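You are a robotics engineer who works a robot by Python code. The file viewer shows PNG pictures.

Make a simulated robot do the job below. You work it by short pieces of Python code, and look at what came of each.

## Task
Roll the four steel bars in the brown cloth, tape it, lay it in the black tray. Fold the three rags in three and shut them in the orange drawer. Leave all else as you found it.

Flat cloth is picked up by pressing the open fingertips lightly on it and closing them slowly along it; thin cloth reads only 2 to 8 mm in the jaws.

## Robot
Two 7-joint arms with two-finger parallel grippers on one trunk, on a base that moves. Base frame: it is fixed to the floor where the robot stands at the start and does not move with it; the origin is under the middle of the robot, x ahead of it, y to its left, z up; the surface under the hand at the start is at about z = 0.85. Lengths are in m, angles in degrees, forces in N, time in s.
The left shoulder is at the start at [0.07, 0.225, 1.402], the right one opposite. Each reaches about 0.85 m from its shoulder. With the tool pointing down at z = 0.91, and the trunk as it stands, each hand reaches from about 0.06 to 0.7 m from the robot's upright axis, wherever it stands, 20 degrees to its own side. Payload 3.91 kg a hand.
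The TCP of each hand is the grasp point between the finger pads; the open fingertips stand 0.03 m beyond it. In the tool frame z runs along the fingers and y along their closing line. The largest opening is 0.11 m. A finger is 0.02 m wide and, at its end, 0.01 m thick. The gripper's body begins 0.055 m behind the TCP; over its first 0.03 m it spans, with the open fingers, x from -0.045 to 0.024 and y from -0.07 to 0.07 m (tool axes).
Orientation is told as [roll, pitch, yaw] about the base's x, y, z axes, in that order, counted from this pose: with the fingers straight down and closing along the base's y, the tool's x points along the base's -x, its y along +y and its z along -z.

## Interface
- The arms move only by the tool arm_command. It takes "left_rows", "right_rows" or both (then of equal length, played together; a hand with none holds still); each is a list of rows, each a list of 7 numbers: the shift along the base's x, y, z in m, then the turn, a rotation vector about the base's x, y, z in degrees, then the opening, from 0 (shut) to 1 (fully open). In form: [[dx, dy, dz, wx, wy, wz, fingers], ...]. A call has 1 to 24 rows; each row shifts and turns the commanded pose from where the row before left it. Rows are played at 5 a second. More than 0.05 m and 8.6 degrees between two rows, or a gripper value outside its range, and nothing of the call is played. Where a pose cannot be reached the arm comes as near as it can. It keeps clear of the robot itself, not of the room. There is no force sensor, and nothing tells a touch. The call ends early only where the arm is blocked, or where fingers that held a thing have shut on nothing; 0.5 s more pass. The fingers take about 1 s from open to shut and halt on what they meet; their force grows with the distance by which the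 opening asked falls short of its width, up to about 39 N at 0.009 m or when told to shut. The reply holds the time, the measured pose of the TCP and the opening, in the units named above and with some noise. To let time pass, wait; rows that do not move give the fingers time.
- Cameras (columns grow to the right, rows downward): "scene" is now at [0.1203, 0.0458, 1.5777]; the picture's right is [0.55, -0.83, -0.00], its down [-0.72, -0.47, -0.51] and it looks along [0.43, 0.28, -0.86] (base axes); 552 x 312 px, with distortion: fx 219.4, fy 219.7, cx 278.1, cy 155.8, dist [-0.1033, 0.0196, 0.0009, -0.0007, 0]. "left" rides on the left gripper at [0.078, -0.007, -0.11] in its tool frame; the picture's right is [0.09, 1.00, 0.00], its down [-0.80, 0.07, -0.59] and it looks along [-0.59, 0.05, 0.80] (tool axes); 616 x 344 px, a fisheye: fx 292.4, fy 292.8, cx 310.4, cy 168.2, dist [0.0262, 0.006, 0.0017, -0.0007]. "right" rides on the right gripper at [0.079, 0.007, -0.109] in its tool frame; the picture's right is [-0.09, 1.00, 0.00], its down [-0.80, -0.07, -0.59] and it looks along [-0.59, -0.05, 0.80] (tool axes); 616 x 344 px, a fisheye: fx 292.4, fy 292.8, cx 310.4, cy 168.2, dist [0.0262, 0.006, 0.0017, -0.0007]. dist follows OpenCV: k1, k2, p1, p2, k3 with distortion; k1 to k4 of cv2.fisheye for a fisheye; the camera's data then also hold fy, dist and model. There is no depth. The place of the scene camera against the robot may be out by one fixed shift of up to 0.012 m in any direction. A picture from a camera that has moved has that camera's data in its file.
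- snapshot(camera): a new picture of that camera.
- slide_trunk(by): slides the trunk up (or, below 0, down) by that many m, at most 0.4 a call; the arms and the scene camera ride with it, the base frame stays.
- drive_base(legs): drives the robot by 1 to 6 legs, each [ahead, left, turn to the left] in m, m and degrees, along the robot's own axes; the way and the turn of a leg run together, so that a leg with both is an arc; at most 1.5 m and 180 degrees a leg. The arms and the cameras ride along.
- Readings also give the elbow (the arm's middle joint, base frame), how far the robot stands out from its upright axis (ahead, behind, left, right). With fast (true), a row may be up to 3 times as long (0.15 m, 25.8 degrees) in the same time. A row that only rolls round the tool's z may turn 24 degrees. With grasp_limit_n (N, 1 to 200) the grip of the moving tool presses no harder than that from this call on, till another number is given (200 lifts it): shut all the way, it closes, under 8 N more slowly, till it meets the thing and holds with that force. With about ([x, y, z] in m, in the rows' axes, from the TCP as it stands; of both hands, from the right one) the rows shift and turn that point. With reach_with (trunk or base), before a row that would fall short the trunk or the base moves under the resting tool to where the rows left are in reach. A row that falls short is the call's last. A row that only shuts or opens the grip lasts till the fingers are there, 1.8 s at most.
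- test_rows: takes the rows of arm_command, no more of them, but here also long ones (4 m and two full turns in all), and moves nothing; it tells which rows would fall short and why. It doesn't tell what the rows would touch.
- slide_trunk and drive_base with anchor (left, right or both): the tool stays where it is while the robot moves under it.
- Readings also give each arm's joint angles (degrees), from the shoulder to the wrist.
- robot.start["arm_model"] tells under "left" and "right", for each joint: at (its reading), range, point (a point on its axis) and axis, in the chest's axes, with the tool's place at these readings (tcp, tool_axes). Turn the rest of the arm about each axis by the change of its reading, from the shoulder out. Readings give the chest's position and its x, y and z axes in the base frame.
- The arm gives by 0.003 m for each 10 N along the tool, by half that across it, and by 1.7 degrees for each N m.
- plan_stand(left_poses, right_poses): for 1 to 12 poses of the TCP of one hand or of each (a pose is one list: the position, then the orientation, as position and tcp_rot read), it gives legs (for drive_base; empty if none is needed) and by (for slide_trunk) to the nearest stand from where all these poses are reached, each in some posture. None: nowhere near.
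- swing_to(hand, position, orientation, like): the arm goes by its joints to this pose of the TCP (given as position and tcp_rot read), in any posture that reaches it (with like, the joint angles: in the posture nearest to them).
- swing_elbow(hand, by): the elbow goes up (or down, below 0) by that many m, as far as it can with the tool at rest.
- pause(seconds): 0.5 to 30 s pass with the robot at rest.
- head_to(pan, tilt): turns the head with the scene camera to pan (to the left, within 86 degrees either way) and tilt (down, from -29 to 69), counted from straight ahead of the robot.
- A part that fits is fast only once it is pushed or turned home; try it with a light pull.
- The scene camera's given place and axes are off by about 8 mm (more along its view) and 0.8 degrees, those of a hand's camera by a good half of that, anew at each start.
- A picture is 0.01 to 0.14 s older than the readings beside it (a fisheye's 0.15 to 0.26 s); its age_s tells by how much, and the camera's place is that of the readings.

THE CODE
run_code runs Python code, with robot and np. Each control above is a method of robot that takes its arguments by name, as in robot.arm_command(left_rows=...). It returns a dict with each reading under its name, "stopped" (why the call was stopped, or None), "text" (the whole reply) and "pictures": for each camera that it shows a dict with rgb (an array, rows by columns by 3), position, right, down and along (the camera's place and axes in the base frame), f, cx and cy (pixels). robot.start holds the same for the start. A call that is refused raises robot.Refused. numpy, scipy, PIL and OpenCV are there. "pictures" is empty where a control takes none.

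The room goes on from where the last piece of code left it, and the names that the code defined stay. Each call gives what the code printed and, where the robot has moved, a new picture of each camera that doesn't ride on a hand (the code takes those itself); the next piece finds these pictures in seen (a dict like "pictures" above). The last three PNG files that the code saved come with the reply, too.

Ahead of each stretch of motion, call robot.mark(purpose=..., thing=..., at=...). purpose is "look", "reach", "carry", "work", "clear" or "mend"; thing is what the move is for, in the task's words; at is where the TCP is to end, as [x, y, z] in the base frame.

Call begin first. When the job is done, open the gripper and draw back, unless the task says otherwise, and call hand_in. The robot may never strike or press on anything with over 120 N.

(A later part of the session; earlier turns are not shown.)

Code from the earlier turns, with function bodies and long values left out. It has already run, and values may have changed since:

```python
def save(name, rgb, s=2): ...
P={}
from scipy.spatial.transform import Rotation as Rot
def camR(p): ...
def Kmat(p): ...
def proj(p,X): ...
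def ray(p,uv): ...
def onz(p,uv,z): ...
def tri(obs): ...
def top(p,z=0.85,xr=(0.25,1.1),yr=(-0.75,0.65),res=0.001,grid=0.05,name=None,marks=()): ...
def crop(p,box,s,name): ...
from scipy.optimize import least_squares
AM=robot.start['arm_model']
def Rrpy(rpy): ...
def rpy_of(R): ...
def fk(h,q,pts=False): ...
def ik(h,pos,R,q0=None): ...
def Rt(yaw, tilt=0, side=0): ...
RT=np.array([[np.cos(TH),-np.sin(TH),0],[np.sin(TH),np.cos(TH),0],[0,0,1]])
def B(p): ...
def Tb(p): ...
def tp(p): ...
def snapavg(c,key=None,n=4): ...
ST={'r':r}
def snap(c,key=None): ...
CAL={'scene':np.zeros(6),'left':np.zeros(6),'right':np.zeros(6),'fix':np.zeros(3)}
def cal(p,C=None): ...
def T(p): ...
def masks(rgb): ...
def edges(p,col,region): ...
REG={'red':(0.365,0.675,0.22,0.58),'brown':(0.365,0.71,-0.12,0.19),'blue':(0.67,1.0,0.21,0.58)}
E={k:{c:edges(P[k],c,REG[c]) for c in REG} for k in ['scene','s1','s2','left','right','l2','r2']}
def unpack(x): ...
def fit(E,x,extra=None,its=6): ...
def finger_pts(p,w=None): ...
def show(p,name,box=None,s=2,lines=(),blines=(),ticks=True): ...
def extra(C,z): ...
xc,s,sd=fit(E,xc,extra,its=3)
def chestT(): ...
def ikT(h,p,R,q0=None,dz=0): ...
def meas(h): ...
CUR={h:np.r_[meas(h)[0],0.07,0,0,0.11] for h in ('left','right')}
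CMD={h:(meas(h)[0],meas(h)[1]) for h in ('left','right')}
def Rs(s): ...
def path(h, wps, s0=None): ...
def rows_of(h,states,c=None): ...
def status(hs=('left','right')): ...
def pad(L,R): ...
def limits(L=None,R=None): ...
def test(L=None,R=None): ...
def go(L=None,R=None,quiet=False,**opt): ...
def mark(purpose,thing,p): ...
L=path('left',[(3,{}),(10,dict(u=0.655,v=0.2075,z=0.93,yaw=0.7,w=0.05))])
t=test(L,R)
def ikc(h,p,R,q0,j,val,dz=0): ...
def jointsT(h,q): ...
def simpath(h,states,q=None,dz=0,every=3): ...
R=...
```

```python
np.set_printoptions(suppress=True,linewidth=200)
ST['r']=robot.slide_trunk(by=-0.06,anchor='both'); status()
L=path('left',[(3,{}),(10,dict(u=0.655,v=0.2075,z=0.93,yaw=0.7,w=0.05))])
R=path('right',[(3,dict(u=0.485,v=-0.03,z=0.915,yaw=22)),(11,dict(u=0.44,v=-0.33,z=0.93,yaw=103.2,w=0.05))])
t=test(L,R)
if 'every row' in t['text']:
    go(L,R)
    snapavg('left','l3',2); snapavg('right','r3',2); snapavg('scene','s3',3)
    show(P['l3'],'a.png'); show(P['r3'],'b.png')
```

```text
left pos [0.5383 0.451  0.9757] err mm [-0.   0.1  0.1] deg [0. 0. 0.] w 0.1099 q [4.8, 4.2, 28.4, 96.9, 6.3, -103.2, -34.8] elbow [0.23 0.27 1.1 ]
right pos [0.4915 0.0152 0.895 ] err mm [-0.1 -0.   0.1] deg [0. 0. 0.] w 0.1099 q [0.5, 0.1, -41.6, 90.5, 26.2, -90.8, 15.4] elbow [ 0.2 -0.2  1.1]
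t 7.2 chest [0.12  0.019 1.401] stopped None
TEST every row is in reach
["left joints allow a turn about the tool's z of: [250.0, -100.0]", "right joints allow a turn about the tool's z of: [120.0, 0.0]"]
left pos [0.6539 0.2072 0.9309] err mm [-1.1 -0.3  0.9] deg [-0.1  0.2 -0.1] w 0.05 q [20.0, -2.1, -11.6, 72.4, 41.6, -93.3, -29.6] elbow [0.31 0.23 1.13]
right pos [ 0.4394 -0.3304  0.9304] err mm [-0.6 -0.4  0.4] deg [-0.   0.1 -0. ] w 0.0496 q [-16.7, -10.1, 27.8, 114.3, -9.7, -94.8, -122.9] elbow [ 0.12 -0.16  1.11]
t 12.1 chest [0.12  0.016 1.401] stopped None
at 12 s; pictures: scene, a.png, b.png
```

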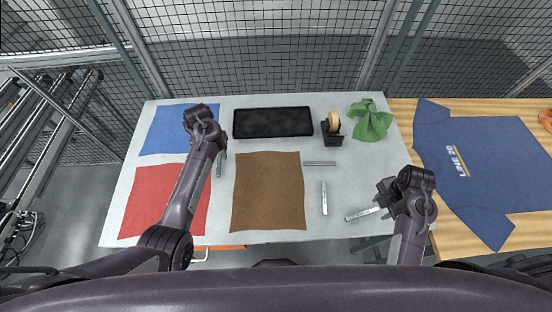

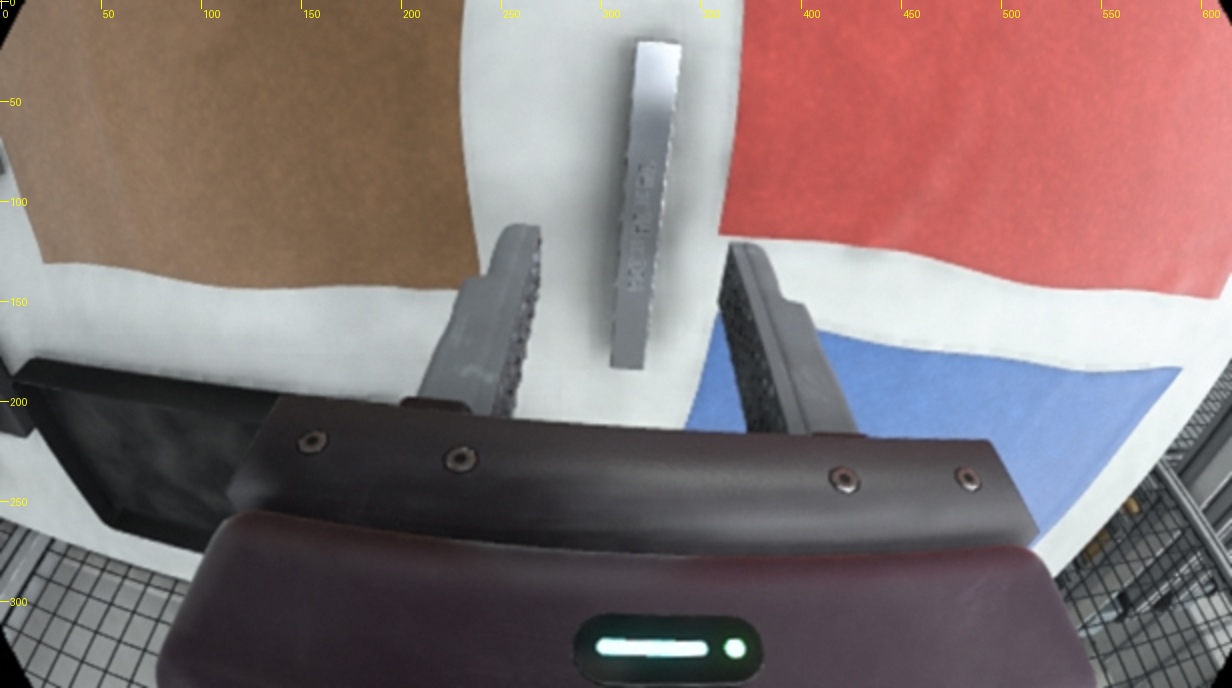

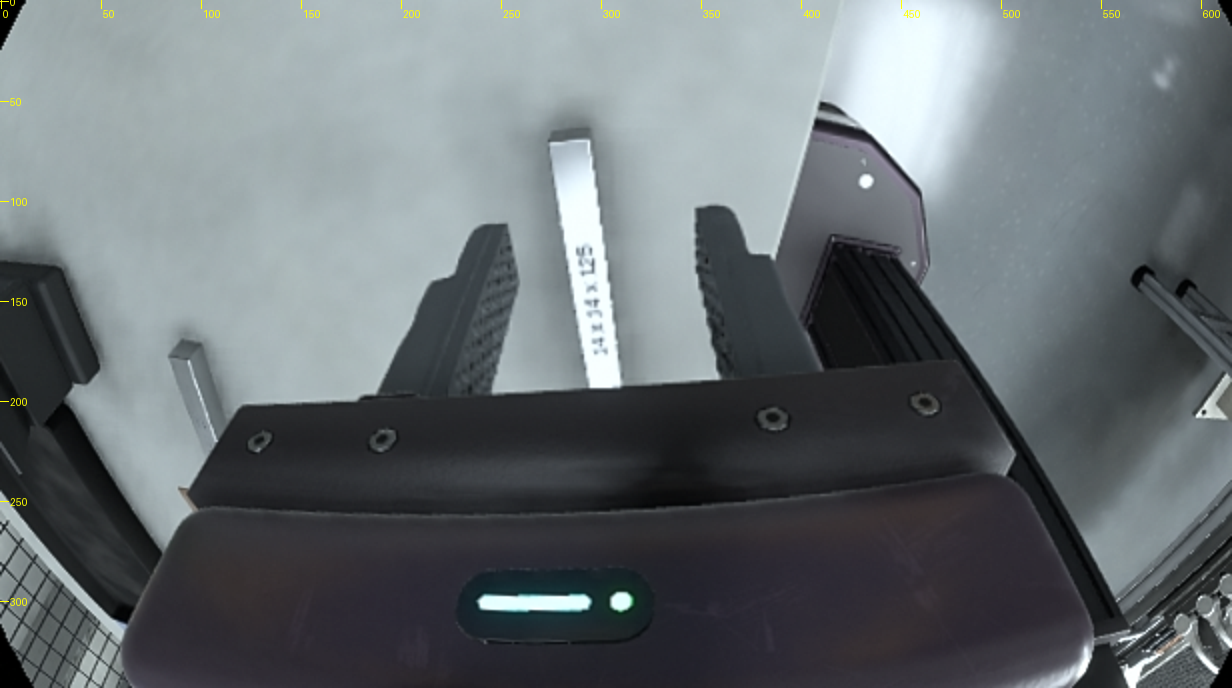

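```python
def U(p,uvs,z,s=1,o=(0,0)): return onz(T(p),(np.array(uvs,float)+.5)/s-.5+np.array(o),z)
zb=0.8455+0.014
a=U(P['l3'],[(637,41),(681,43),(611,367),(644,369)],zb,2); print('A',a.round(4),a.mean(0),np.linalg.norm(a[:2].mean(0)-a[2:].mean(0)))
d=U(P['r3'],[(549,142),(591,140),(589,387),(621,386)],zb,2); print('D',d.round(4))
print('B',U(P['r3'],[(168,358),(190,357)],zb,2))
for k in ('s3','l3','r3'): E[k]={c:edges(P[k],c,REG[c]) for c in REG}
xc,s,sd=fit(E,xc,extra,its=3)
C,zt=unpack(xc); CAL.update(C)
for k in C: print(k,(C[k][:3]*1000).round(1),np.degrees(C[k][3:]).round(2))
print(zt,sd[-1],s.cost)
top(T(P['s3']),z=zb,name='top1.png',xr=(0.36,0.9),yr=(-0.4,0.3),res=0.0005,grid=0.02)
```

```text
A [[0.6    0.2032 0.8595]
 [0.599  0.2163 0.8595]
 [0.7244 0.2065 0.8595]
 [0.7241 0.2198 0.8595]] [0.6618668  0.21144785 0.8595    ] 0.12478130838300062
D [[ 0.4591 -0.345   0.8595]
 [ 0.4457 -0.3474  0.8595]
 [ 0.4347 -0.2436  0.8595]
 [ 0.4216 -0.246   0.8595]]
B [[ 0.64468332 -0.22732398  0.8595    ]
 [ 0.62907025 -0.23041962  0.8595    ]]
scene [4.7 0.2 2.6] [-0.71 -0.06  0.43]
left [-2.5 -0.2  0.1] [0.09 0.32 0.23]
right [5.6 6.5 1. ] [-0.28 -0.04  0.  ]
fix [ 4.1 -0.2  3.2] []
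0.8479721869369269 0.0005611460177055923 160.94033331076682
at 12 s; pictures: top1.png
```

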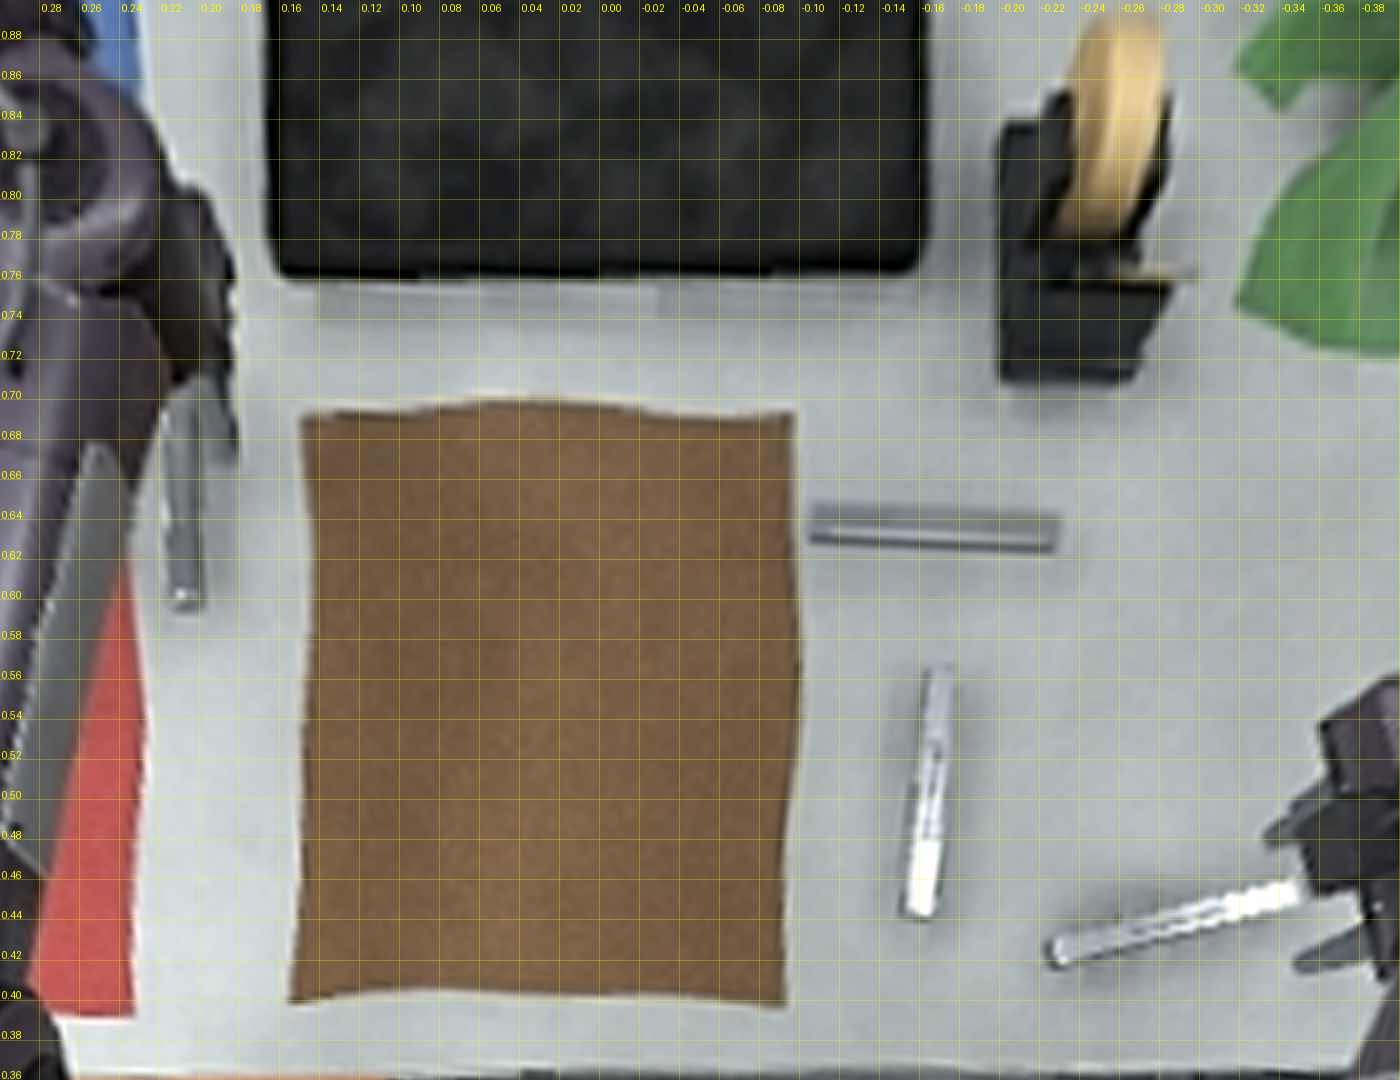

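```python
ZG=0.8795
a1=path('left',[(4,dict(u=0.6622,v=0.2114,z=ZG,yaw=1.55,w=0.04))])
a2=path('left',[(2,dict(z=0.91,u=0.655,v=0.2)),(9,dict(u=0.515,v=-0.125,z=0.91,yaw=-5)),(3,dict(u=0.5075,v=-0.1375,z=ZG))],a1[-1])
a3=path('left',[(2,dict(z=0.9,v=-0.15)),(10,dict(u=0.576,v=0.025,yaw=-90,z=0.9)),(2,dict(z=0.882))],a2[-1])
test(np.r_[a1,a2]); test(np.r_[a1,a2,a3]);
```

```text
TEST left hand would fall short: row 13, 16, 17, 18 (row 13: the arm would meet the robot's body; short by 0.029 m and 1.0 degrees; the last pose is in reach with the trunk moved by -0.1 m; with reach_with the robot looks for a place from which the rows are in reach)
TEST left hand would fall short: row 7, 8, 9, 10, 11 (row 7: the arm would meet the robot's body; short by 0.067 m and 2.0 degrees; another posture of the arm reaches the last pose; with reach_with the robot looks for a place from which the rows are in reach)
at 12 s; pictures: scene
```

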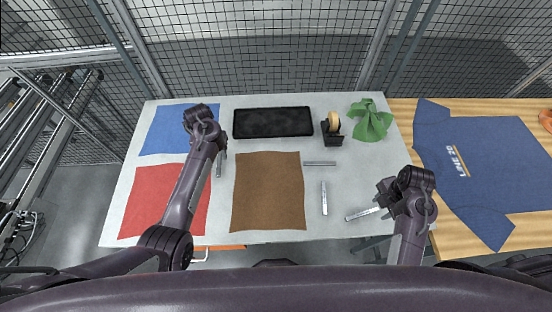

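```python
mark("reach","steel bars",CUR['left'])
ST['r']=robot.slide_trunk(by=-0.08,anchor='both'); print(ST['r']['text']); status()
test(np.r_[a1,a2]); test(np.r_[a1,a2,a3]);
```

```text
t: 12.7
left_position: [0.6819, 0.0778, 0.9311]
left_tcp_rot: [-0.2, 0.2, -10.6]
left_gripper_width: 0.05
left_joint angles: [20.3, -1.8, -12.2, 72.7, 43.4, -94.0, -30.8]
left_elbow: [0.346, 0.165, 1.123]
right_position: [0.3677, -0.4092, 0.9312]
right_tcp_rot: [0.1, 0.0, 92.0]
right_gripper_width: 0.0496
right_joint angles: [-16.3, -10.6, 28.7, 114.9, -11.9, -95.6, -121.7]
right_elbow: [0.086, -0.182, 1.108]
right hand out of reach, approached as far as the arm can: row 1
trunk travel left (down, up): [-0.892, 0.048]
robot x, y, heading: [0.1168, -0.0032, -11.1]
stands out: [0.59, 0.26, 0.28, 0.45]
chest position: [0.121, -0.007, 1.3972]
chest axes: [[0.9817, -0.1905, -0.003], [0.1905, 0.9817, 0.0003], [0.0029, -0.0009, 1.0]]
head pan, tilt: [-3.1, 60.1]
left pos [0.6543 0.2073 0.9311] err mm [-0.7 -0.2  1.1] deg [-0.2  0.2 -0.2] w 0.05 q [20.3, -1.8, -12.2, 72.7, 43.4, -94.0, -30.8] elbow [0.31 0.23 1.12]
right pos [ 0.4394 -0.331   0.9312] err mm [-0.6 -1.   1.2] deg [-0.   0.1 -0.1] w 0.0496 q [-16.3, -10.6, 28.7, 114.9, -11.9, -95.6, -121.7] elbow [ 0.12 -0.16  1.11]
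t 12.7 chest [0.12  0.016 1.397] stopped None
TEST left hand would fall short: row 13, 16, 17, 18 (row 13: the arm would meet the robot's body; short by 0.042 m and 1.0 degrees; the last pose is in reach with the trunk moved by -0.05 m; with reach_with the robot looks for a place from which the rows are in reach)
TEST left hand would fall short: row 6, 8, 9, 10, 11 (row 6: the arm would meet the robot's body; short by 0.009 m and 0.0 degrees; another posture of the arm reaches the last pose; with reach_with the robot looks for a place from which the rows are in reach)
at 13 s; pictures: scene
```

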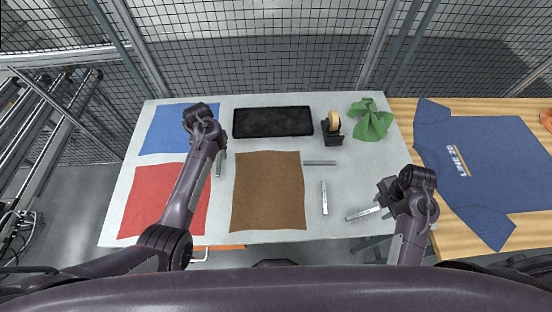

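```python
def jac(h,q):
    Tq,Aq,J=fk(h,q,True); m=AM[h]; R=np.eye(3); cols=[]
    for i in range(7):
        a=np.array(m['axis'][i]); a/=np.linalg.norm(a); w=R@a
        cols.append(np.r_[np.cross(w,Tq-J[i]),w]); R=R@Rot.from_rotvec(a*np.radians(q[i]-m['at'][i])).as_matrix()
    return Tq,Aq,np.array(cols).T
def dik(h,states,q,dz=0,Wt=np.ones(7),sub=3,s0=None):
    c,A=chestT(); q=np.array(q,float); out=[]; rg=np.array(AM[h]['range'])
    dzs=np.broadcast_to(dz,len(states)); prev=states[0] if s0 is None else s0
    for s1,d in zip(states,dzs):
        for k in range(1,sub+1):
            s=prev+(s1-prev)*k/sub
            pos=A@(B(s[:3])-c-[0,0,d]); Rr=A@RT@Rs(s)
            for it in range(3):
                Tq,Aq,J=jac(h,q); e=np.r_[pos-Tq,Rot.from_matrix(Rr@Aq.T).as_rotvec()]
                w=Wt.copy()
                for _ in range(2):
                    Jw=J*w; dq=w*(Jw.T@np.linalg.solve(Jw@Jw.T+1e-5*np.eye(6),e)); qn=q+np.degrees(dq)
                    bad=(qn<rg[:,0]+2)|(qn>rg[:,1]-2)
                    if not bad.any(): break
                    w=w*~bad
                q=np.clip(qn,rg[:,0]+2,rg[:,1]-2)
        prev=s1; out.append(np.r_[q,np.linalg.norm(e[:3])*1000+np.degrees(np.linalg.norm(e[3:]))])
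    return np.array(out)
print(dik('left',L,[4.8,4.2,28.4,96.9,6.3,-103.2,-34.8],0.004)[-1].round(1))
print(dik('right',R,[0.5,0.1,-41.6,90.5,26.2,-90.8,15.4],0.004).round(1))
```

```text
[ 17.9  -1.5  -6.7  74.8  14.9 -92.8  -7.5   0. ]
[[  -0.3    1.4  -40.1   93.1   22.6  -92.1   10.2    0. ]
 [  -2.     3.   -37.9   96.5   19.1  -93.3    4.4    0. ]
 [  -4.1    4.3  -35.    99.6   15.4  -94.    -2.     0. ]
 [  -6.5    5.1  -31.5  102.3   11.6  -94.2   -9.     0. ]
 [  -9.1    5.5  -27.4  104.9    7.7  -94.4  -16.4    0. ]
 [ -11.8    5.5  -22.8  107.4    3.8  -94.4  -24.4    0. ]
 [ -14.5    4.8  -17.5  109.6   -0.2  -94.4  -32.9    0. ]
 [ -17.     3.4  -11.8  111.5   -4.4  -94.3  -42.1    0. ]
 [ -19.     1.3   -5.5  113.2   -8.6  -94.1  -51.9    0. ]
 [ -20.3   -1.4    1.4  114.3  -13.   -94.1  -62.3    0. ]
 [ -20.6   -4.6    8.8  115.   -17.4  -94.1  -73.3    0. ]
 [ -19.6   -7.8   16.7  115.   -21.8  -94.3  -84.9    0. ]
 [ -17.2  -10.7   25.1  114.3  -26.   -94.7  -96.9    0. ]
 [ -13.5  -12.5   33.8  112.8  -30.   -95.3 -109.     0. ]]
at 13 s; pictures: none, as the robot has not moved
```

```python
def swing_check(h,s,like):
    q0=np.array(ST['r'][h+'_joint angles']); out=[]
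    for a in np.linspace(0,1,9): out.append(jointsT(h,q0+(like-q0)*a)[-1])
    print(np.array(out).round(3).tolist())
def swing(h,s,like):
    s=np.array(s,float)
    r=robot.swing_to(hand=h,position=[float(a) for a in B(s[:3])],orientation=[float(a) for a in rpy_of(RT@Rs(s))],like=[float(a) for a in like])
    ST['r']=r; CUR[h]=s.copy(); CMD[h]=(s[:3].copy(),Rs(s)); status([h]); return r
sD=np.array([0.4385,-0.2885,0.925,103.5,0,0,0.05])
q=np.array(ST['r']['right_joint angles'])
for j5 in (0,15,30,45,60,70):
    q,er=ikc('right',sD[:3],Rs(sD),q,4,j5); print(q.round(),round(er,1),jointsT('right',q)[3].round(3))
    if j5==45: qD=q.copy()
swing_check('right',sD,qD)
```

```text
[ -22.   -6.   16.  116.   -0.  -94. -121.] 0.0 [ 0.094 -0.182  1.112]
[ -22.   -4.   12.  116.   15.  -94. -130.] 0.0 [ 0.092 -0.195  1.112]
[ -22.   -0.    7.  115.   30.  -94. -140.] 0.0 [ 0.095 -0.21   1.111]
[ -20.    3.    3.  114.   45.  -95. -150.] 0.0 [ 0.101 -0.227  1.109]
[ -18.    7.   -2.  112.   60.  -97. -159.] 0.0 [ 0.112 -0.247  1.108]
[ -17.   10.   -5.  111.   70.  -99. -165.] 0.0 [ 0.121 -0.262  1.108]
[[0.437, -0.332, 0.932], [0.443, -0.329, 0.933], [0.447, -0.325, 0.934], [0.449, -0.32, 0.934], [0.45, -0.314, 0.933], [0.449, -0.308, 0.932], [0.447, -0.302, 0.93], [0.444, -0.295, 0.928], [0.439, -0.288, 0.925]]
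at 13 s; pictures: none, as the robot has not moved
```

```python
mark("reach","steel bar",sD)
swing('right',sD,qD)
ST['r']=robot.slide_trunk(by=-0.075,anchor='both'); print([l for l in ST['r']['text'].split('\n') if 'reach' in l]); status()
test(np.r_[a1,a2]); test(np.r_[a1,a2,a3]);
b1=path('right',[(4,dict(u=0.4378,v=-0.2854,z=ZG,yaw=103.5,w=0.04))])
b2=path('right',[(2,dict(z=0.905,u=0.445,v=-0.283)),(6,dict(u=0.605,v=-0.175,z=0.905,yaw=88)),(3,dict(u=0.611,v=-0.166,z=ZG,yaw=87.8))],b1[-1])
b3=path('right',[(2,dict(z=0.9,u=0.625)),(6,dict(u=0.576,v=0.025,yaw=90,z=0.9)),(2,dict(z=0.882))],b2[-1])
test(None,np.r_[b1,b2]); test(None,np.r_[b1,b2,b3]);
```

```text
right pos [ 0.4389 -0.2887  0.925 ] err mm [ 0.4 -0.2  0. ] deg [-0.   0.2  0.3] w 0.0496 q [-21.2, 1.7, 4.7, 115.1, 39.1, -95.1, -146.5] elbow [ 0.1  -0.22  1.11]
t 14.5 chest [0.12  0.016 1.396] stopped None
['left hand out of reach, approached as far as the arm can: row 1']
left pos [0.6542 0.207  0.9313] err mm [-0.8 -0.5  1.3] deg [-0.1  0.2 -0.1] w 0.05 q [20.4, -1.2, -12.9, 73.5, 43.5, -95.1, -30.4] elbow [0.31 0.23 1.12]
right pos [ 0.4391 -0.2886  0.9253] err mm [ 0.6 -0.1  0.3] deg [-0.   0.2  0.3] w 0.0496 q [-21.3, 2.5, 4.3, 115.7, 39.7, -96.0, -146.4] elbow [ 0.1  -0.22  1.11]
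t 15.2 chest [0.12  0.016 1.392] stopped None
TEST left hand would fall short: row 13, 14, 17, 18 (row 13: the arm would meet the robot's body; short by 0.043 m and 1.0 degrees; the last pose is in reach with the trunk moved by -0.05 m; with reach_with the robot looks for a place from which the rows are in reach)
TEST left hand would fall short: row 6, 7, 9, 10, 11 (row 6: the arm would meet the robot's body; short by 0.022 m and 0.0 degrees; another posture of the arm reaches the last pose; with reach_with the robot looks for a place from which the rows are in reach)
TEST every row is in reach
TEST every row is in reach
at 15 s; pictures: scene
```

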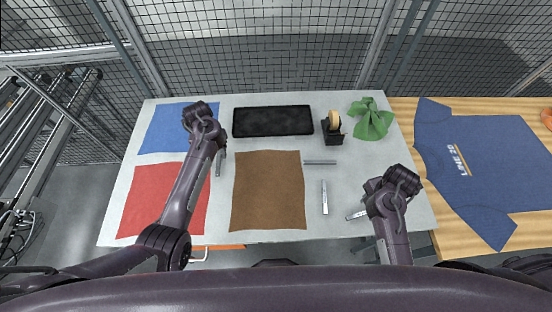

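```python
def resync(hs=('left','right'),rot=False):
    for h in hs:
        p,R,w=meas(h); CUR[h][:3]=p; CMD[h]=(p,R if rot else CMD[h][1])
def slide(by):
    z0=ST['r']['chest position'][2]
    ST['r']=robot.slide_trunk(by=by); dz=ST['r']['chest position'][2]-z0
    for h in CUR: CUR[h][2]+=dz; CMD[h]=(CMD[h][0]+[0,0,dz],CMD[h][1])
    status()
mark("reach","steel bars",[0.4378,-0.2854,ZG])
slide(-0.04)
L=path('left',[(2,dict(u=0.6622,v=0.2114,z=ZG,yaw=1.55,w=0.035))]); R=path('right',[(2,dict(u=0.4378,v=-0.2854,z=ZG,yaw=103.5,w=0.035))])
go(L,R)
snap('left','l4'); snap('right','r4'); show(P['l4'],'a.png'); show(P['r4'],'b.png')
a2=path('left',[(2,dict(z=0.91,u=0.655,v=0.2)),(9,dict(u=0.515,v=-0.125,z=0.91,yaw=-5)),(3,dict(u=0.5075,v=-0.1375,z=ZG))])
a3=path('left',[(2,dict(z=0.9,v=-0.15)),(10,dict(u=0.576,v=0.025,yaw=-90,z=0.9)),(2,dict(z=0.882))],a2[-1])
test(a2); test(np.r_[a2,a3]);
```

```text
left pos [0.654  0.2071 0.8919] err mm [-1.  -0.4  4.1] deg [-0.1  0.2 -0.1] w 0.05 q [20.5, -1.0, -13.2, 73.9, 43.3, -95.6, -30.0] elbow [0.31 0.23 1.08]
right pos [ 0.4386 -0.2886  0.8859] err mm [ 0.1 -0.1  3.1] deg [-0.   0.1  0.3] w 0.0496 q [-21.4, 2.7, 4.3, 116.2, 39.3, -96.4, -145.8] elbow [ 0.1  -0.22  1.06]
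t 16.2 chest [0.119 0.016 1.35 ] stopped None
["left joints allow a turn about the tool's z of: [260.0, -100.0]", "right joints allow a turn about the tool's z of: [110.0, -60.0]"]
left pos [0.6615 0.2105 0.8827] err mm [-0.7 -0.9  3.2] deg [-0.1  0.3 -0.2] w 0.0352 q [21.8, -2.3, -11.0, 70.4, 42.4, -93.1, -30.0] elbow [0.32 0.23 1.08]
right pos [ 0.4381 -0.2854  0.8819] err mm [0.3 0.  2.4] deg [0.1 0.2 0.2] w 0.0348 q [-21.5, 2.4, 3.9, 115.7, 39.3, -95.7, -145.6] elbow [ 0.09 -0.22  1.06]
t 17.2 chest [0.12  0.016 1.35 ] stopped None
TEST left hand would fall short: row 8, 9, 10, 11, 12, 13, 14 (row 8: the arm would meet the robot's body; short by 0.052 m and 2.0 degrees; the last pose is in reach with the trunk moved by -0.05 m; with reach_with the robot looks for a place from which the rows are in reach)
TEST left hand would fall short: row 4, 5, 6, 7, 8, 9, 10, 11, 12, 13, 14 (row 4: the arm would meet the robot's body; short by 0.058 m and 1.0 degrees; another posture of the arm reaches the last pose; with reach_with the robot looks for a place from which the rows are in reach)
at 17 s; pictures: scene, a.png, b.png
```

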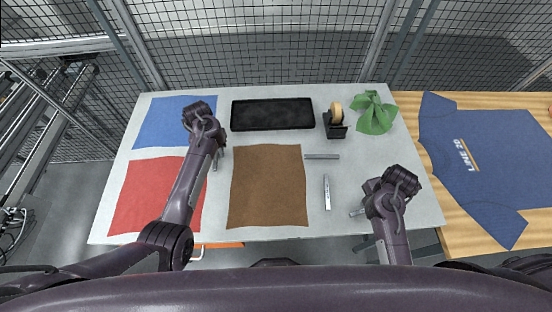

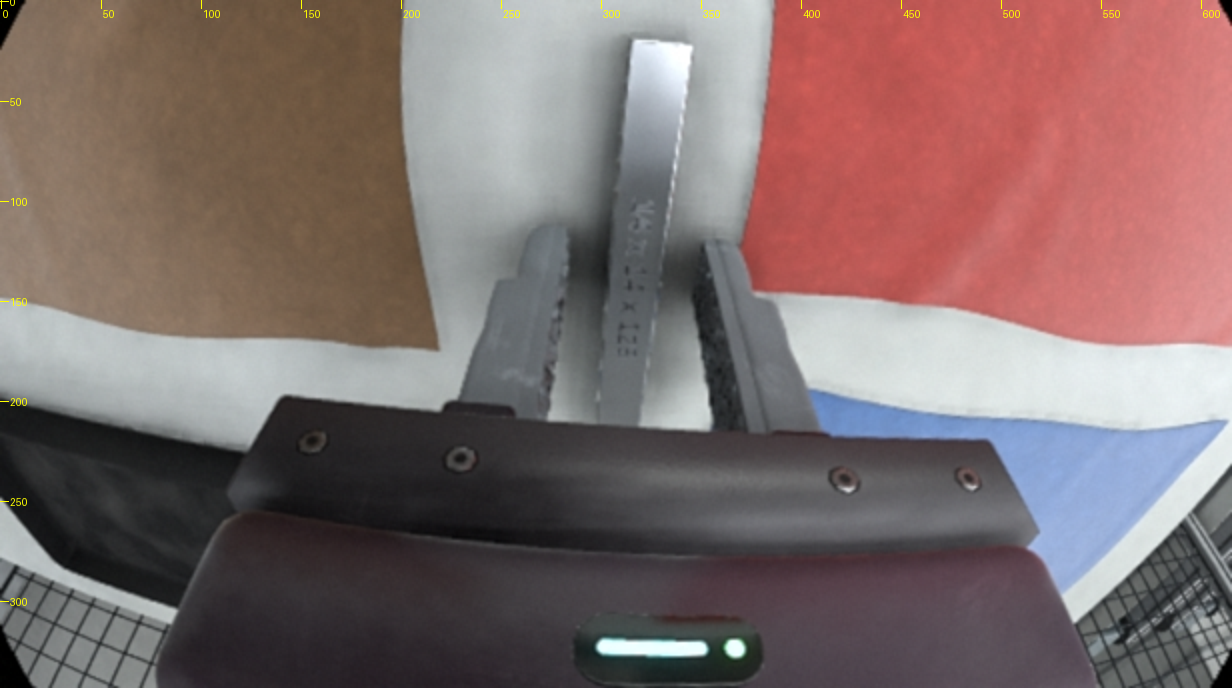

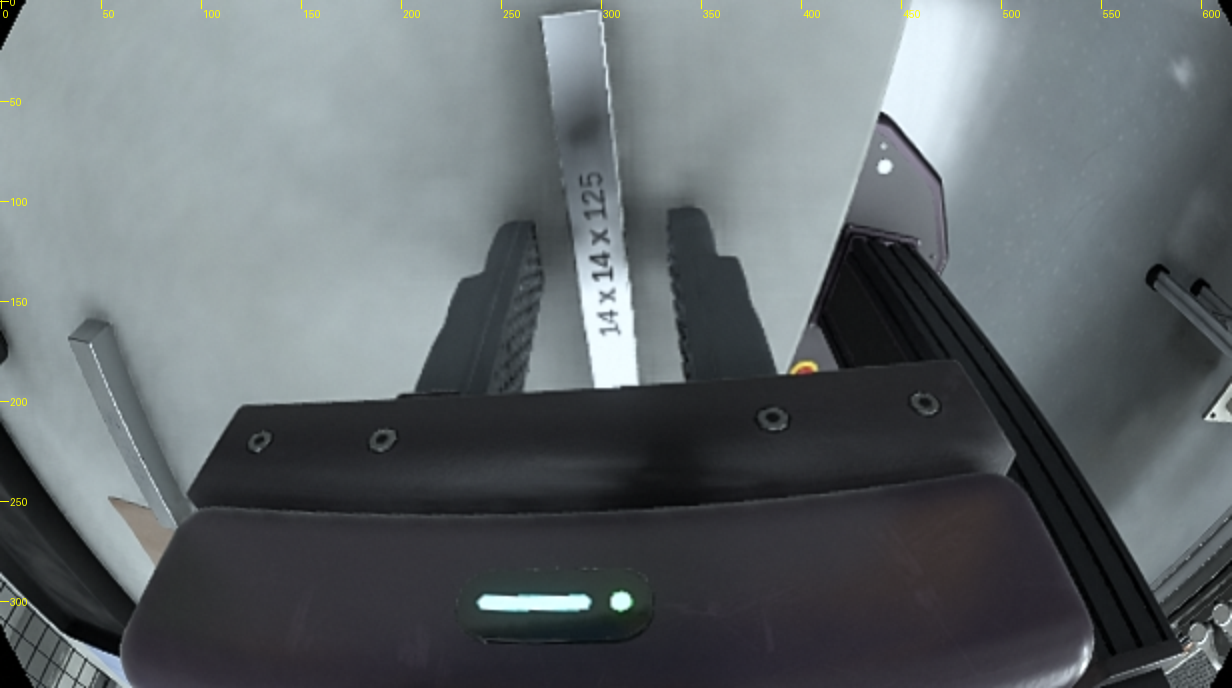

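```python
resync()
print('B',U(P['r4'],[(68,338),(92,341)],zb,2))
go(path('left',[(1,dict(z=0.8805,w=0.0))]),path('right',[(1,dict(z=0.8805,w=0.0))]))
go(path('left',[(1,{})]),path('right',[(1,{})]))
```

```text
B [[ 0.64515178 -0.22870961  0.8595    ]
 [ 0.62988473 -0.22954242  0.8595    ]]
["left joints allow a turn about the tool's z of: [260.0, -100.0]", "right joints allow a turn about the tool's z of: [110.0, -60.0]"]
left pos [0.6616 0.211  0.8804] err mm [ 0.1  0.4 -0.1] deg [-0.1 -0.  -0.2] w 0.0133 q [21.6, -2.5, -10.6, 70.3, 42.3, -92.4, -30.1] elbow [0.31 0.23 1.08]
right pos [ 0.438  -0.2858  0.8804] err mm [-0.1 -0.4 -0.1] deg [0.  0.3 0.2] w 0.0133 q [-21.4, 2.2, 4.1, 115.4, 39.2, -95.5, -145.7] elbow [ 0.1  -0.22  1.06]
t 18.0 chest [0.12  0.016 1.35 ] stopped None
["left joints allow a turn about the tool's z of: [260.0, -100.0]", "right joints allow a turn about the tool's z of: [110.0, -60.0]"]
left pos [0.6615 0.2109 0.8804] err mm [ 0.   0.4 -0.1] deg [-0.1 -0.  -0.2] w 0.0133 q [21.6, -2.5, -10.7, 70.3, 42.3, -92.4, -30.1] elbow [0.31 0.23 1.08]
right pos [ 0.4381 -0.2857  0.8804] err mm [-0.  -0.3 -0.1] deg [0.  0.3 0.2] w 0.0133 q [-21.4, 2.1, 4.1, 115.4, 39.2, -95.5, -145.8] elbow [ 0.1  -0.22  1.06]
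t 18.3 chest [0.12  0.016 1.35 ] stopped None
at 18 s; pictures: scene
```

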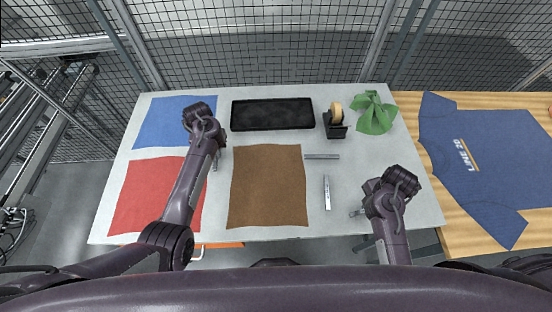

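```python
def clean(r): return [l for l in r['text'].split('\n') if not l.startswith(('t:','left_','right_','trunk travel','robot x','stands out','chest','head pan')) and 'joints allow' not in l]
def go(L=None,R=None,quiet=False,check=True,**opt):
    (L,R),n=pad(L,R)
    if not opt.get('fast'): assert limits(L,R)
    k=int(np.ceil(n/24)); cuts=np.linspace(0,n,k+1).round().astype(int)
    for a0,a1 in zip(cuts[:-1],cuts[1:]):
        kw={}; new={}
        for h,a in (('left',L),('right',R)):
            if a is not None: kw[h+'_rows'],new[h]=rows_of(h,a[a0:a1])
        if check:
            t=robot.test_rows(**kw)
            if 'every row' not in t['text']: raise RuntimeError(t['text'])
        r=robot.arm_command(**kw,**opt); ST['r']=r
        for h,a in (('left',L),('right',R)):
            if a is not None: CMD[h]=new[h]; CUR[h]=a[a1-1].copy()
        ex=clean(r)
        if ex: print(ex)
        if r['stopped'] or any('reach' in l for l in ex):
            status(); raise RuntimeError('stopped: %s'%r['stopped'])
    if not quiet: status([h for h,a in (('left',L),('right',R)) if a is not None])
    return r
mark("carry","steel bar",[0.6107,-0.1656,0.8806])
go(None,path('right',[(2,dict(z=0.905,u=0.445,v=-0.283)),(6,dict(u=0.605,v=-0.172,z=0.905,yaw=88)),(3,dict(u=0.6107,v=-0.1656,z=0.8806,yaw=87.8))]))
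snap('right','r5'); show(P['r5'],'b.png')
```

```text
right pos [ 0.6109 -0.1656  0.8804] err mm [ 0.2  0.  -0.2] deg [ 0.1 -0.  -0. ] w 0.0133 q [11.2, 1.1, -15.3, 84.4, 40.4, -96.2, -113.0] elbow [ 0.26 -0.21  1.06]
t 21.5 chest [0.121 0.017 1.35 ] stopped None
at 22 s; pictures: scene, b.png
```

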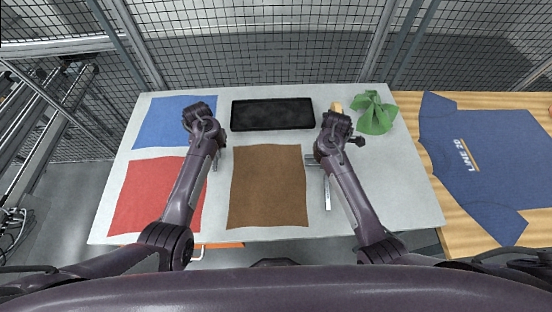

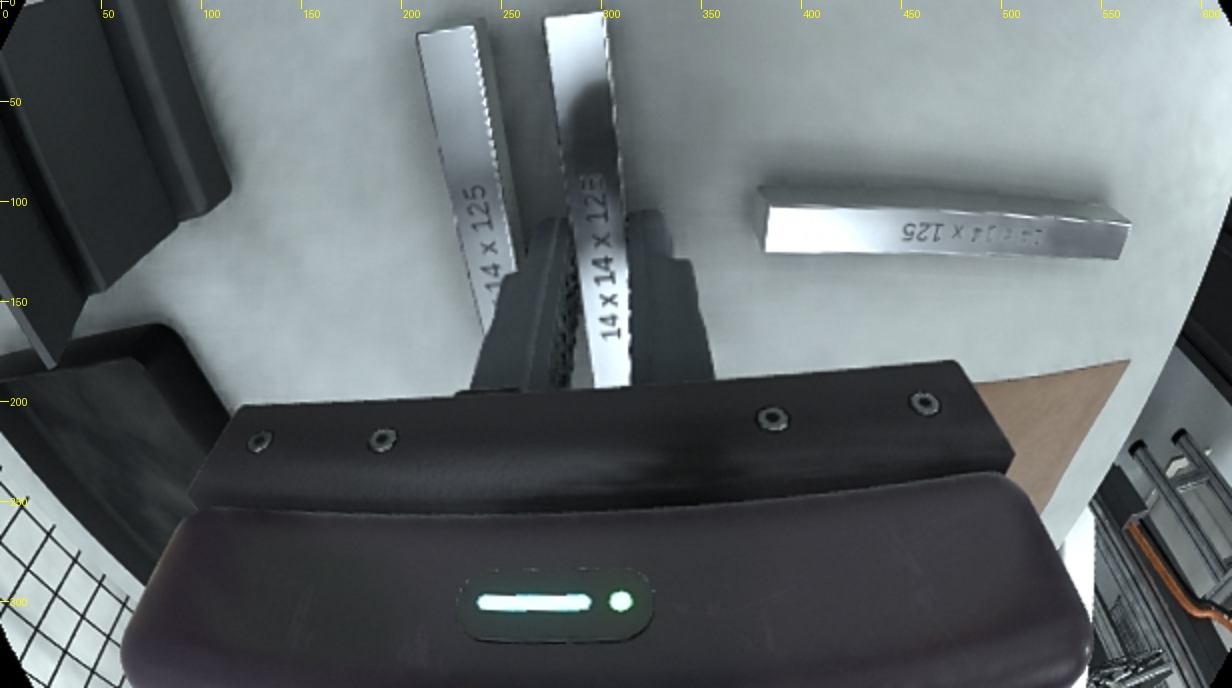

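```python
print('B end',U(P['r5'],[(417,35),(475,26)],zb,2).round(4),'D end',U(P['r5'],[(544,17),(603,13)],zb,2).round(4))
c=U(P['r5'],[(768,207),(765,251),(1130,226),(1118,258)],zb,2); print('C',c.round(4),c.mean(0))
mark("reach","pair of steel bars",[0.625,-0.1661,0.8805])
go(None,path('right',[(1,dict(w=0.019))]),quiet=True)
go(None,path('right',[(2,dict(z=0.897)),(3,dict(u=0.625,v=-0.1661,w=0.058,z=0.899)),(2,dict(z=0.8805))]),quiet=True)
go(None,path('right',[(1,dict(w=0.0))]))
snap('right','r6'); show(P['r6'],'b.png')
```

```text
B end [[ 0.6431 -0.2307  0.8595]
 [ 0.6294 -0.2298  0.8595]] D end [[ 0.6139 -0.229   0.8595]
 [ 0.6011 -0.2279  0.8595]]
C [[ 0.5664 -0.1767  0.8595]
 [ 0.5673 -0.1641  0.8595]
 [ 0.4415 -0.164   0.8595]
 [ 0.4426 -0.1522  0.8595]] [ 0.50445758 -0.16426151  0.8595    ]
right pos [ 0.6245 -0.1661  0.8806] err mm [-0.5  0.   0.1] deg [ 0.4 -0.  -0. ] w 0.0274 q [13.5, -0.1, -13.7, 81.4, 38.4, -95.4, -112.5] elbow [ 0.28 -0.2   1.06]
t 29.2 chest [0.121 0.017 1.35 ] stopped None
at 30 s; pictures: scene, b.png
```

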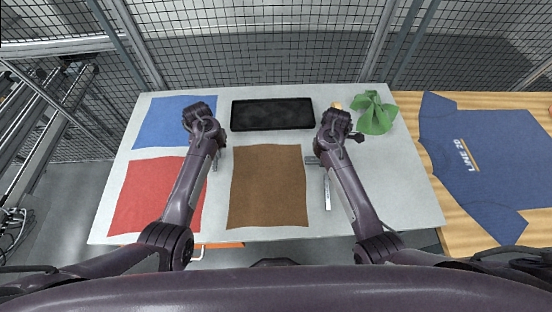

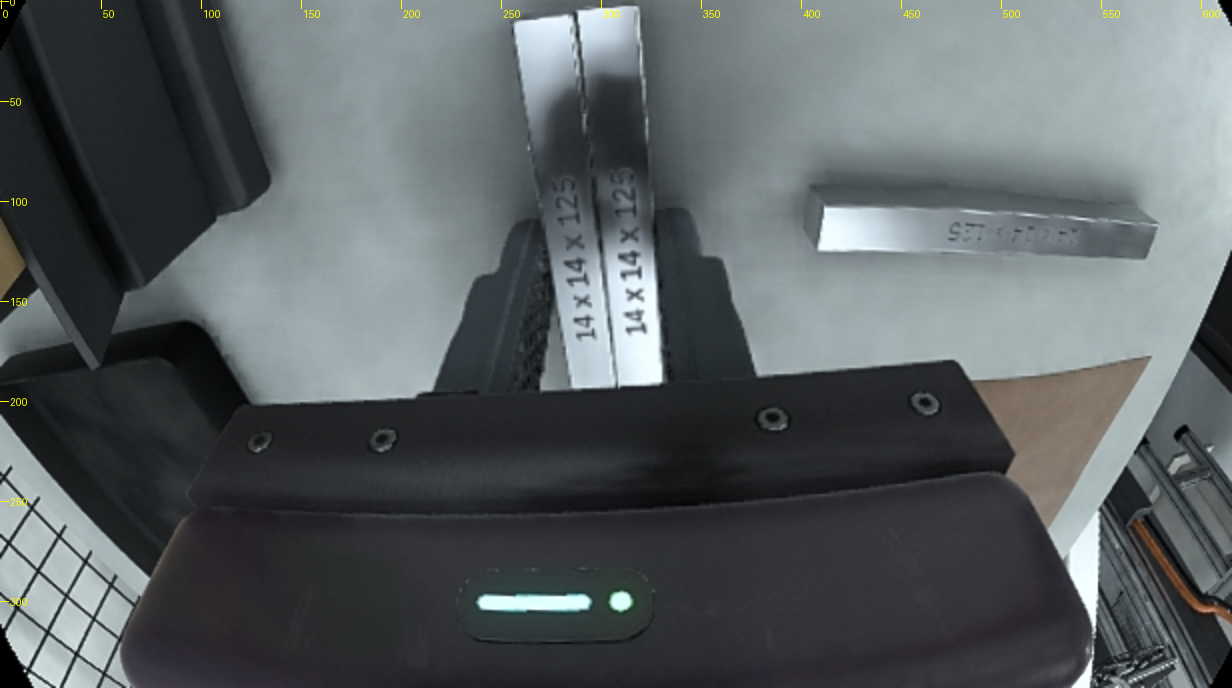

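```python
mark("carry","pair of steel bars",[0.58,0.0245,0.8828])
go(None,path('right',[(2,dict(z=0.898,u=0.622,v=-0.15)),(5,dict(u=0.582,v=0.015,yaw=90,z=0.898)),(3,dict(u=0.58,v=0.0245,z=0.8828))]))
mark("clear","pair of steel bars",[0.64,-0.36,0.985])
go(None,path('right',[(1,dict(w=0.045))]),quiet=True)
snap('right','r7'); show(P['r7'],'a.png')
go(None,path('right',[(2,dict(z=0.915)),(4,dict(v=-0.10,z=0.965,u=0.59,yaw=80)),(7,dict(u=0.64,v=-0.36,z=0.985,yaw=50,tilt=12))]))
snapavg('right','r8',3); show(P['r8'],'b.png')
```

```text
right pos [0.5799 0.025  0.8816] err mm [-0.1  0.5 -1.2] deg [-0.1  0.2 -0. ] w 0.0274 q [13.2, -7.2, -34.1, 79.5, 18.8, -94.6, -73.9] elbow [ 0.27 -0.16  1.07]
t 34.0 chest [0.121 0.018 1.35 ] stopped None
right pos [ 0.6399 -0.3598  0.9846] err mm [-0.1  0.2 -0.4] deg [ 0.1 -0.1 -0.1] w 0.0451 q [14.3, 4.1, 16.6, 95.9, 20.2, -99.6, -86.6] elbow [ 0.28 -0.23  1.06]
t 38.7 chest [0.121 0.016 1.35 ] stopped None
at 39 s; pictures: scene, a.png, b.png
```

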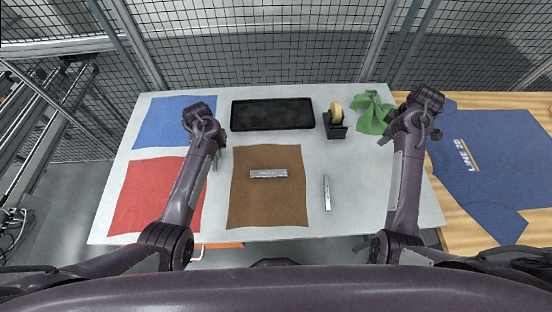

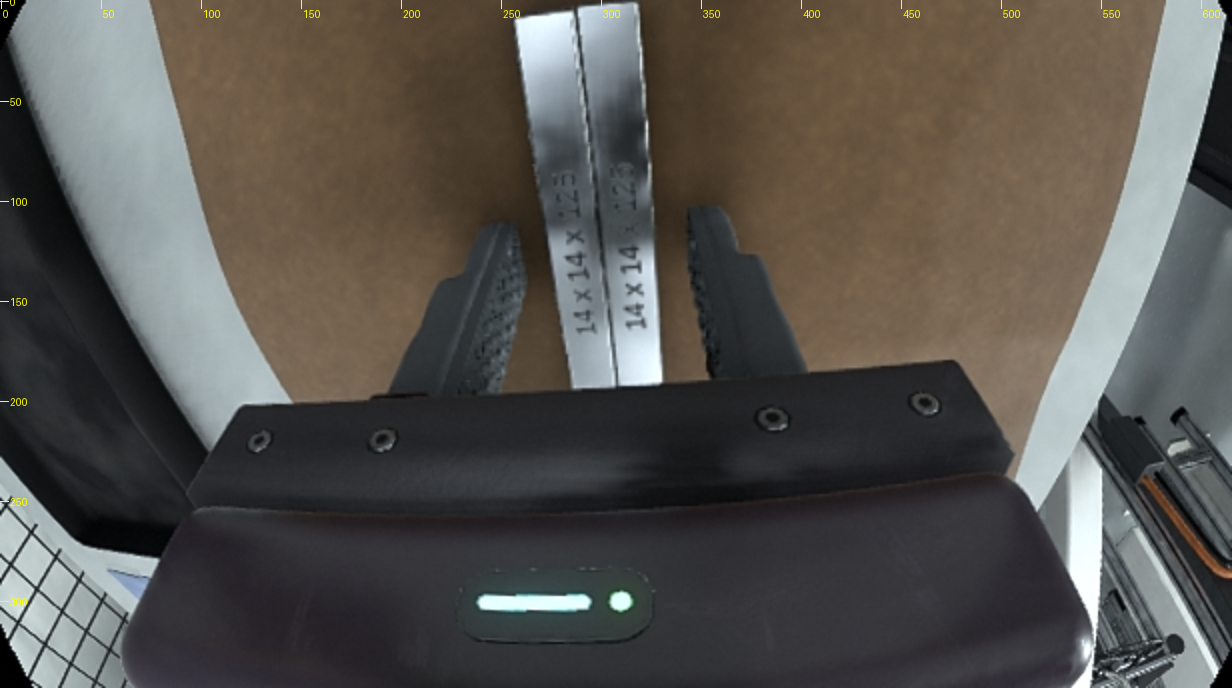

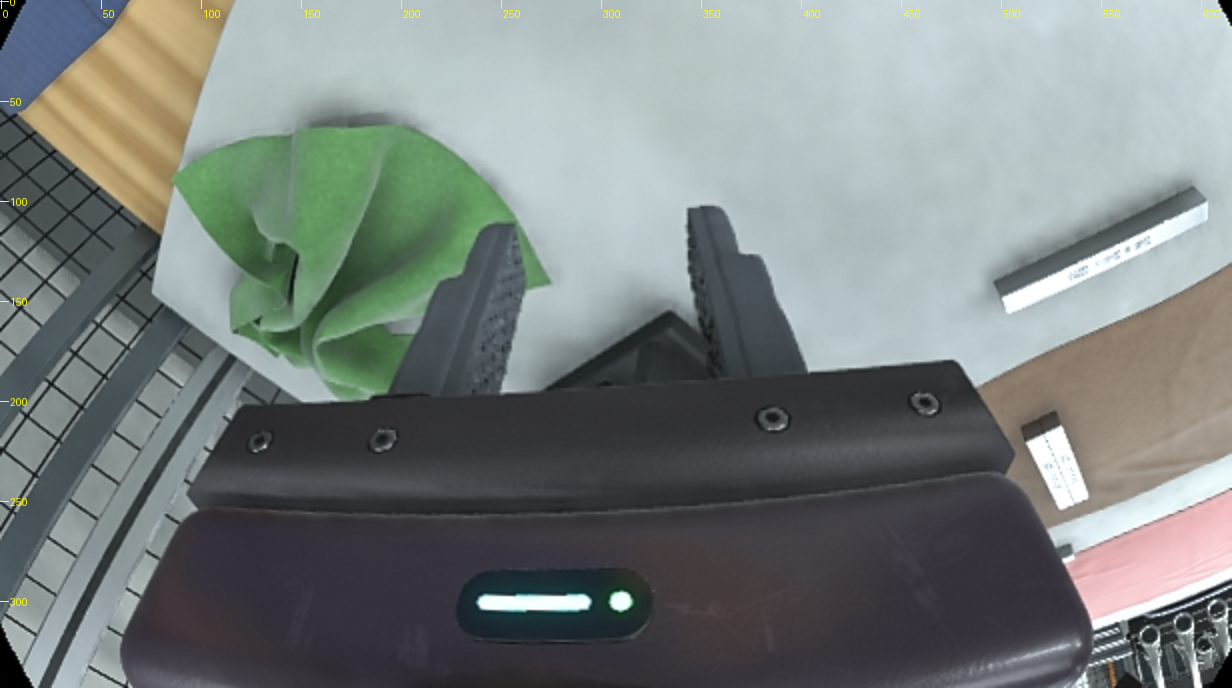

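```python
sC=np.array([0.5075,-0.1355,0.915,-5.5,0,0,0.0])
for nm,s in (('C',sC),('Clow',np.array([0.506,-0.15,0.88,-5.5,0,0,0])),('stack',np.array([0.58,0.025,0.897,-90,0,0,0])),('mid',np.array([0.62,0.13,0.93,0,0,0,0]))):
  for dz in (0,-0.04):
    q=np.array(ST['r']['left_joint angles']); print(nm,dz)
    for j5 in (20,0,-20,-40,-60):
        q,er=ikc('left',s[:3],Rs(s),q,4,j5,dz); print('  ',q.round(),round(er,1),jointsT('left',q)[3].round(3))
```

```text
C 0
   [ 16. -17. -52.  73.  20. -97.  28.] 0.0 [0.277 0.136 1.083]
   [ 15. -17. -47.  74.   0. -97.  44.] 0.0 [0.274 0.138 1.081]
   [ 15. -18. -42.  73. -20. -97.  60.] 0.0 [0.275 0.134 1.083]
   [ 17. -20. -38.  70. -40. -97.  76.] 0.0 [0.282 0.127 1.088]
   [ 19. -21. -35.  67. -54. -97.  88.] 1.2 [0.291 0.122 1.094]
C -0.04
   [  18.  -17.  -53.   79.   20. -103.   29.] 0.0 [0.286 0.138 1.085]
   [  16.  -18.  -47.   80.    0. -103.   44.] 0.0 [0.277 0.134 1.083]
   [  15.  -20.  -41.   79.  -20. -103.   59.] 0.0 [0.272 0.126 1.085]
   [  15.  -21.  -38.   78.  -31. -104.   67.] 1.3 [0.271 0.121 1.087]
   [  14.  -21.  -37.   78.  -34. -103.   70.] 3.5 [0.271 0.121 1.087]
Clow 0
   [ 16. -20. -51.  65.  20. -90.  28.] 0.0 [0.275 0.121 1.088]
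   [ 16. -19. -48.  66.  -0. -91.  45.] 0.0 [0.278 0.129 1.086]
   [ 18. -19. -45.  65. -20. -90.  62.] 0.0 [0.286 0.13  1.088]
   [ 21. -19. -42.  61. -40. -89.  80.] 0.0 [0.301 0.128 1.095]
   [ 27. -20. -42.  54. -60. -84. 100.] 0.0 [0.327 0.124 1.111]
Clow -0.04
   [ 17. -19. -52.  71.  20. -97.  29.] 0.0 [0.281 0.126 1.088]
   [ 16. -19. -48.  72.   0. -97.  45.] 0.0 [0.278 0.128 1.086]
   [ 17. -20. -43.  71. -20. -97.  61.] 0.0 [0.28  0.125 1.088]
   [ 18. -21. -39.  69. -37. -97.  74.] 0.8 [0.285 0.121 1.092]
   [ 18. -21. -39.  68. -44. -96.  81.] 3.6 [0.288 0.121 1.093]
stack 0
   [ 13.  -6. -33.  83.  20. -97. -77.] 0.0 [0.27  0.2   1.064]
   [ 12.  -6. -28.  84.   0. -97. -61.] 0.0 [0.264 0.197 1.063]
   [ 12.  -8. -23.  83. -20. -97. -46.] 0.0 [0.265 0.191 1.064]
   [ 13. -10. -18.  80. -40. -98. -31.] 0.0 [0.273 0.183 1.068]
   [ 16. -12. -13.  76. -60. -99. -15.] 0.0 [0.286 0.174 1.074]
stack -0.04
   [  15.   -5.  -34.   88.   20. -104.  -75.] 0.0 [0.278 0.205 1.066]
   [  13.   -7.  -28.   89.    0. -103.  -61.] 0.0 [0.268 0.195 1.064]
   [  12.  -10.  -21.   88.  -20. -104.  -48.] 0.0 [0.265 0.181 1.066]
   [  12.  -14.  -15.   86.  -40. -105.  -34.] 0.0 [0.268 0.165 1.071]
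   [  14.  -18.   -7.   82.  -60. -108.  -19.] 0.0 [0.277 0.144 1.08 ]
mid 0
   [  15.   -1.  -20.   88.   20. -103.    0.] 0.0 [0.281 0.228 1.065]
   [  13.   -3.  -14.   88.    0. -102.   14.] 0.0 [0.275 0.217 1.064]
   [  13.   -6.   -7.   88.  -20. -103.   28.] 0.0 [0.275 0.204 1.065]
   [  15.   -9.   -1.   85.  -40. -104.   42.] 0.0 [0.283 0.19  1.07 ]
   [  18.  -13.    6.   81.  -60. -106.   57.] 0.0 [0.296 0.175 1.078]
mid -0.04
   [  17.    0.  -21.   92.   20. -109.    1.] 0.0 [0.291 0.234 1.068]
   [  15.   -4.  -14.   93.    0. -108.   14.] 0.0 [0.282 0.215 1.066]
   [  15.   -8.   -6.   92.  -20. -109.   27.] 0.0 [0.281 0.194 1.068]
   [  16.  -13.    2.   90.  -40. -111.   40.] 0.0 [0.287 0.171 1.075]
   [  18.  -17.    8.   88.  -54. -113.   50.] 0.8 [0.295 0.154 1.083]
at 39 s; pictures: none, as the robot has not moved
```

```python
mark("carry","steel bar",[0.5872,0.0315,0.8965])
L=path('left',[(2,dict(z=0.905,v=0.205,u=0.658,yaw=-8)),(9,dict(u=0.589,v=0.04,z=0.917,yaw=-85)),(3,dict(u=0.5872,v=0.0315,z=0.8965,yaw=-90))])
R=path('right',[(4,dict(u=0.55,v=-0.28,z=0.96,yaw=30,tilt=6)),(7,dict(u=0.444,v=-0.1583,z=0.905,yaw=-5.5,tilt=0,w=0.036)),(3,dict(z=0.8805))])
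go(L,R)
snap('left','l9'); snap('right','r9'); show(P['l9'],'a.png'); show(P['r9'],'b.png')
```

```text
TOO LONG left (np.float64(0.027440735423279333), np.float64(10.770691113715236))
Traceback (most recent call last):
  File "code30", line 5, in <module>
    go(L,R)
    ~~^^^^^
  File "code26", line 5, in go
    if not opt.get('fast'): assert limits(L,R)
                                   ~~~~~~^^^^^
AssertionError
at 39 s; pictures: none, as the robot has not moved
```

```python
def retime(L,R,dmax=0.045,amax=8.3):
    (L,R),n=pad(L,R); need=np.ones(n); full={}
    for h,a in (('left',L),('right',R)):
        if a is None: continue
        rw=np.array(rows_of(h,a)[0]); need=np.maximum(need,np.maximum(np.linalg.norm(rw[:,:3],axis=1)/dmax,np.linalg.norm(rw[:,3:6],axis=1)/amax))
        full[h]=np.r_[CUR[h][None],a]
    if need.max()<=1.02: return L,R
    tt=np.r_[0,np.cumsum(need)]; m=int(np.ceil(tt[-1])); t=np.linspace(0,tt[-1],m+1)[1:]
    return [np.stack([np.interp(t,tt,full[h][:,k]) for k in range(7)],1) if h in full else None for h in ('left','right')]
_go=go
def go(L=None,R=None,**kw):
    if not kw.get('fast'): L,R=retime(L,R)
    return _go(L,R,**kw)
go(L,R)
snap('left','l9'); snap('right','r9'); show(P['l9'],'a.png'); show(P['r9'],'b.png')
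```

```text
Traceback (most recent call last):
  File "code31", line 15, in <module>
    go(L,R)
    ~~^^^^^
  File "code31", line 14, in go
    return _go(L,R,**kw)
  File "code26", line 13, in go
    if 'every row' not in t['text']: raise RuntimeError(t['text'])
                                     ^^^^^^^^^^^^^^^^^^^^^^^^^^^^^
RuntimeError: right hand would fall short: row 8, 9, 10, 11, 12 (row 8: the arm would meet the robot's body; short by 0.023 m and 5.0 degrees; another posture of the arm reaches the last pose; with reach_with the robot looks for a place from which the rows are in reach)
at 39 s; pictures: scene
```

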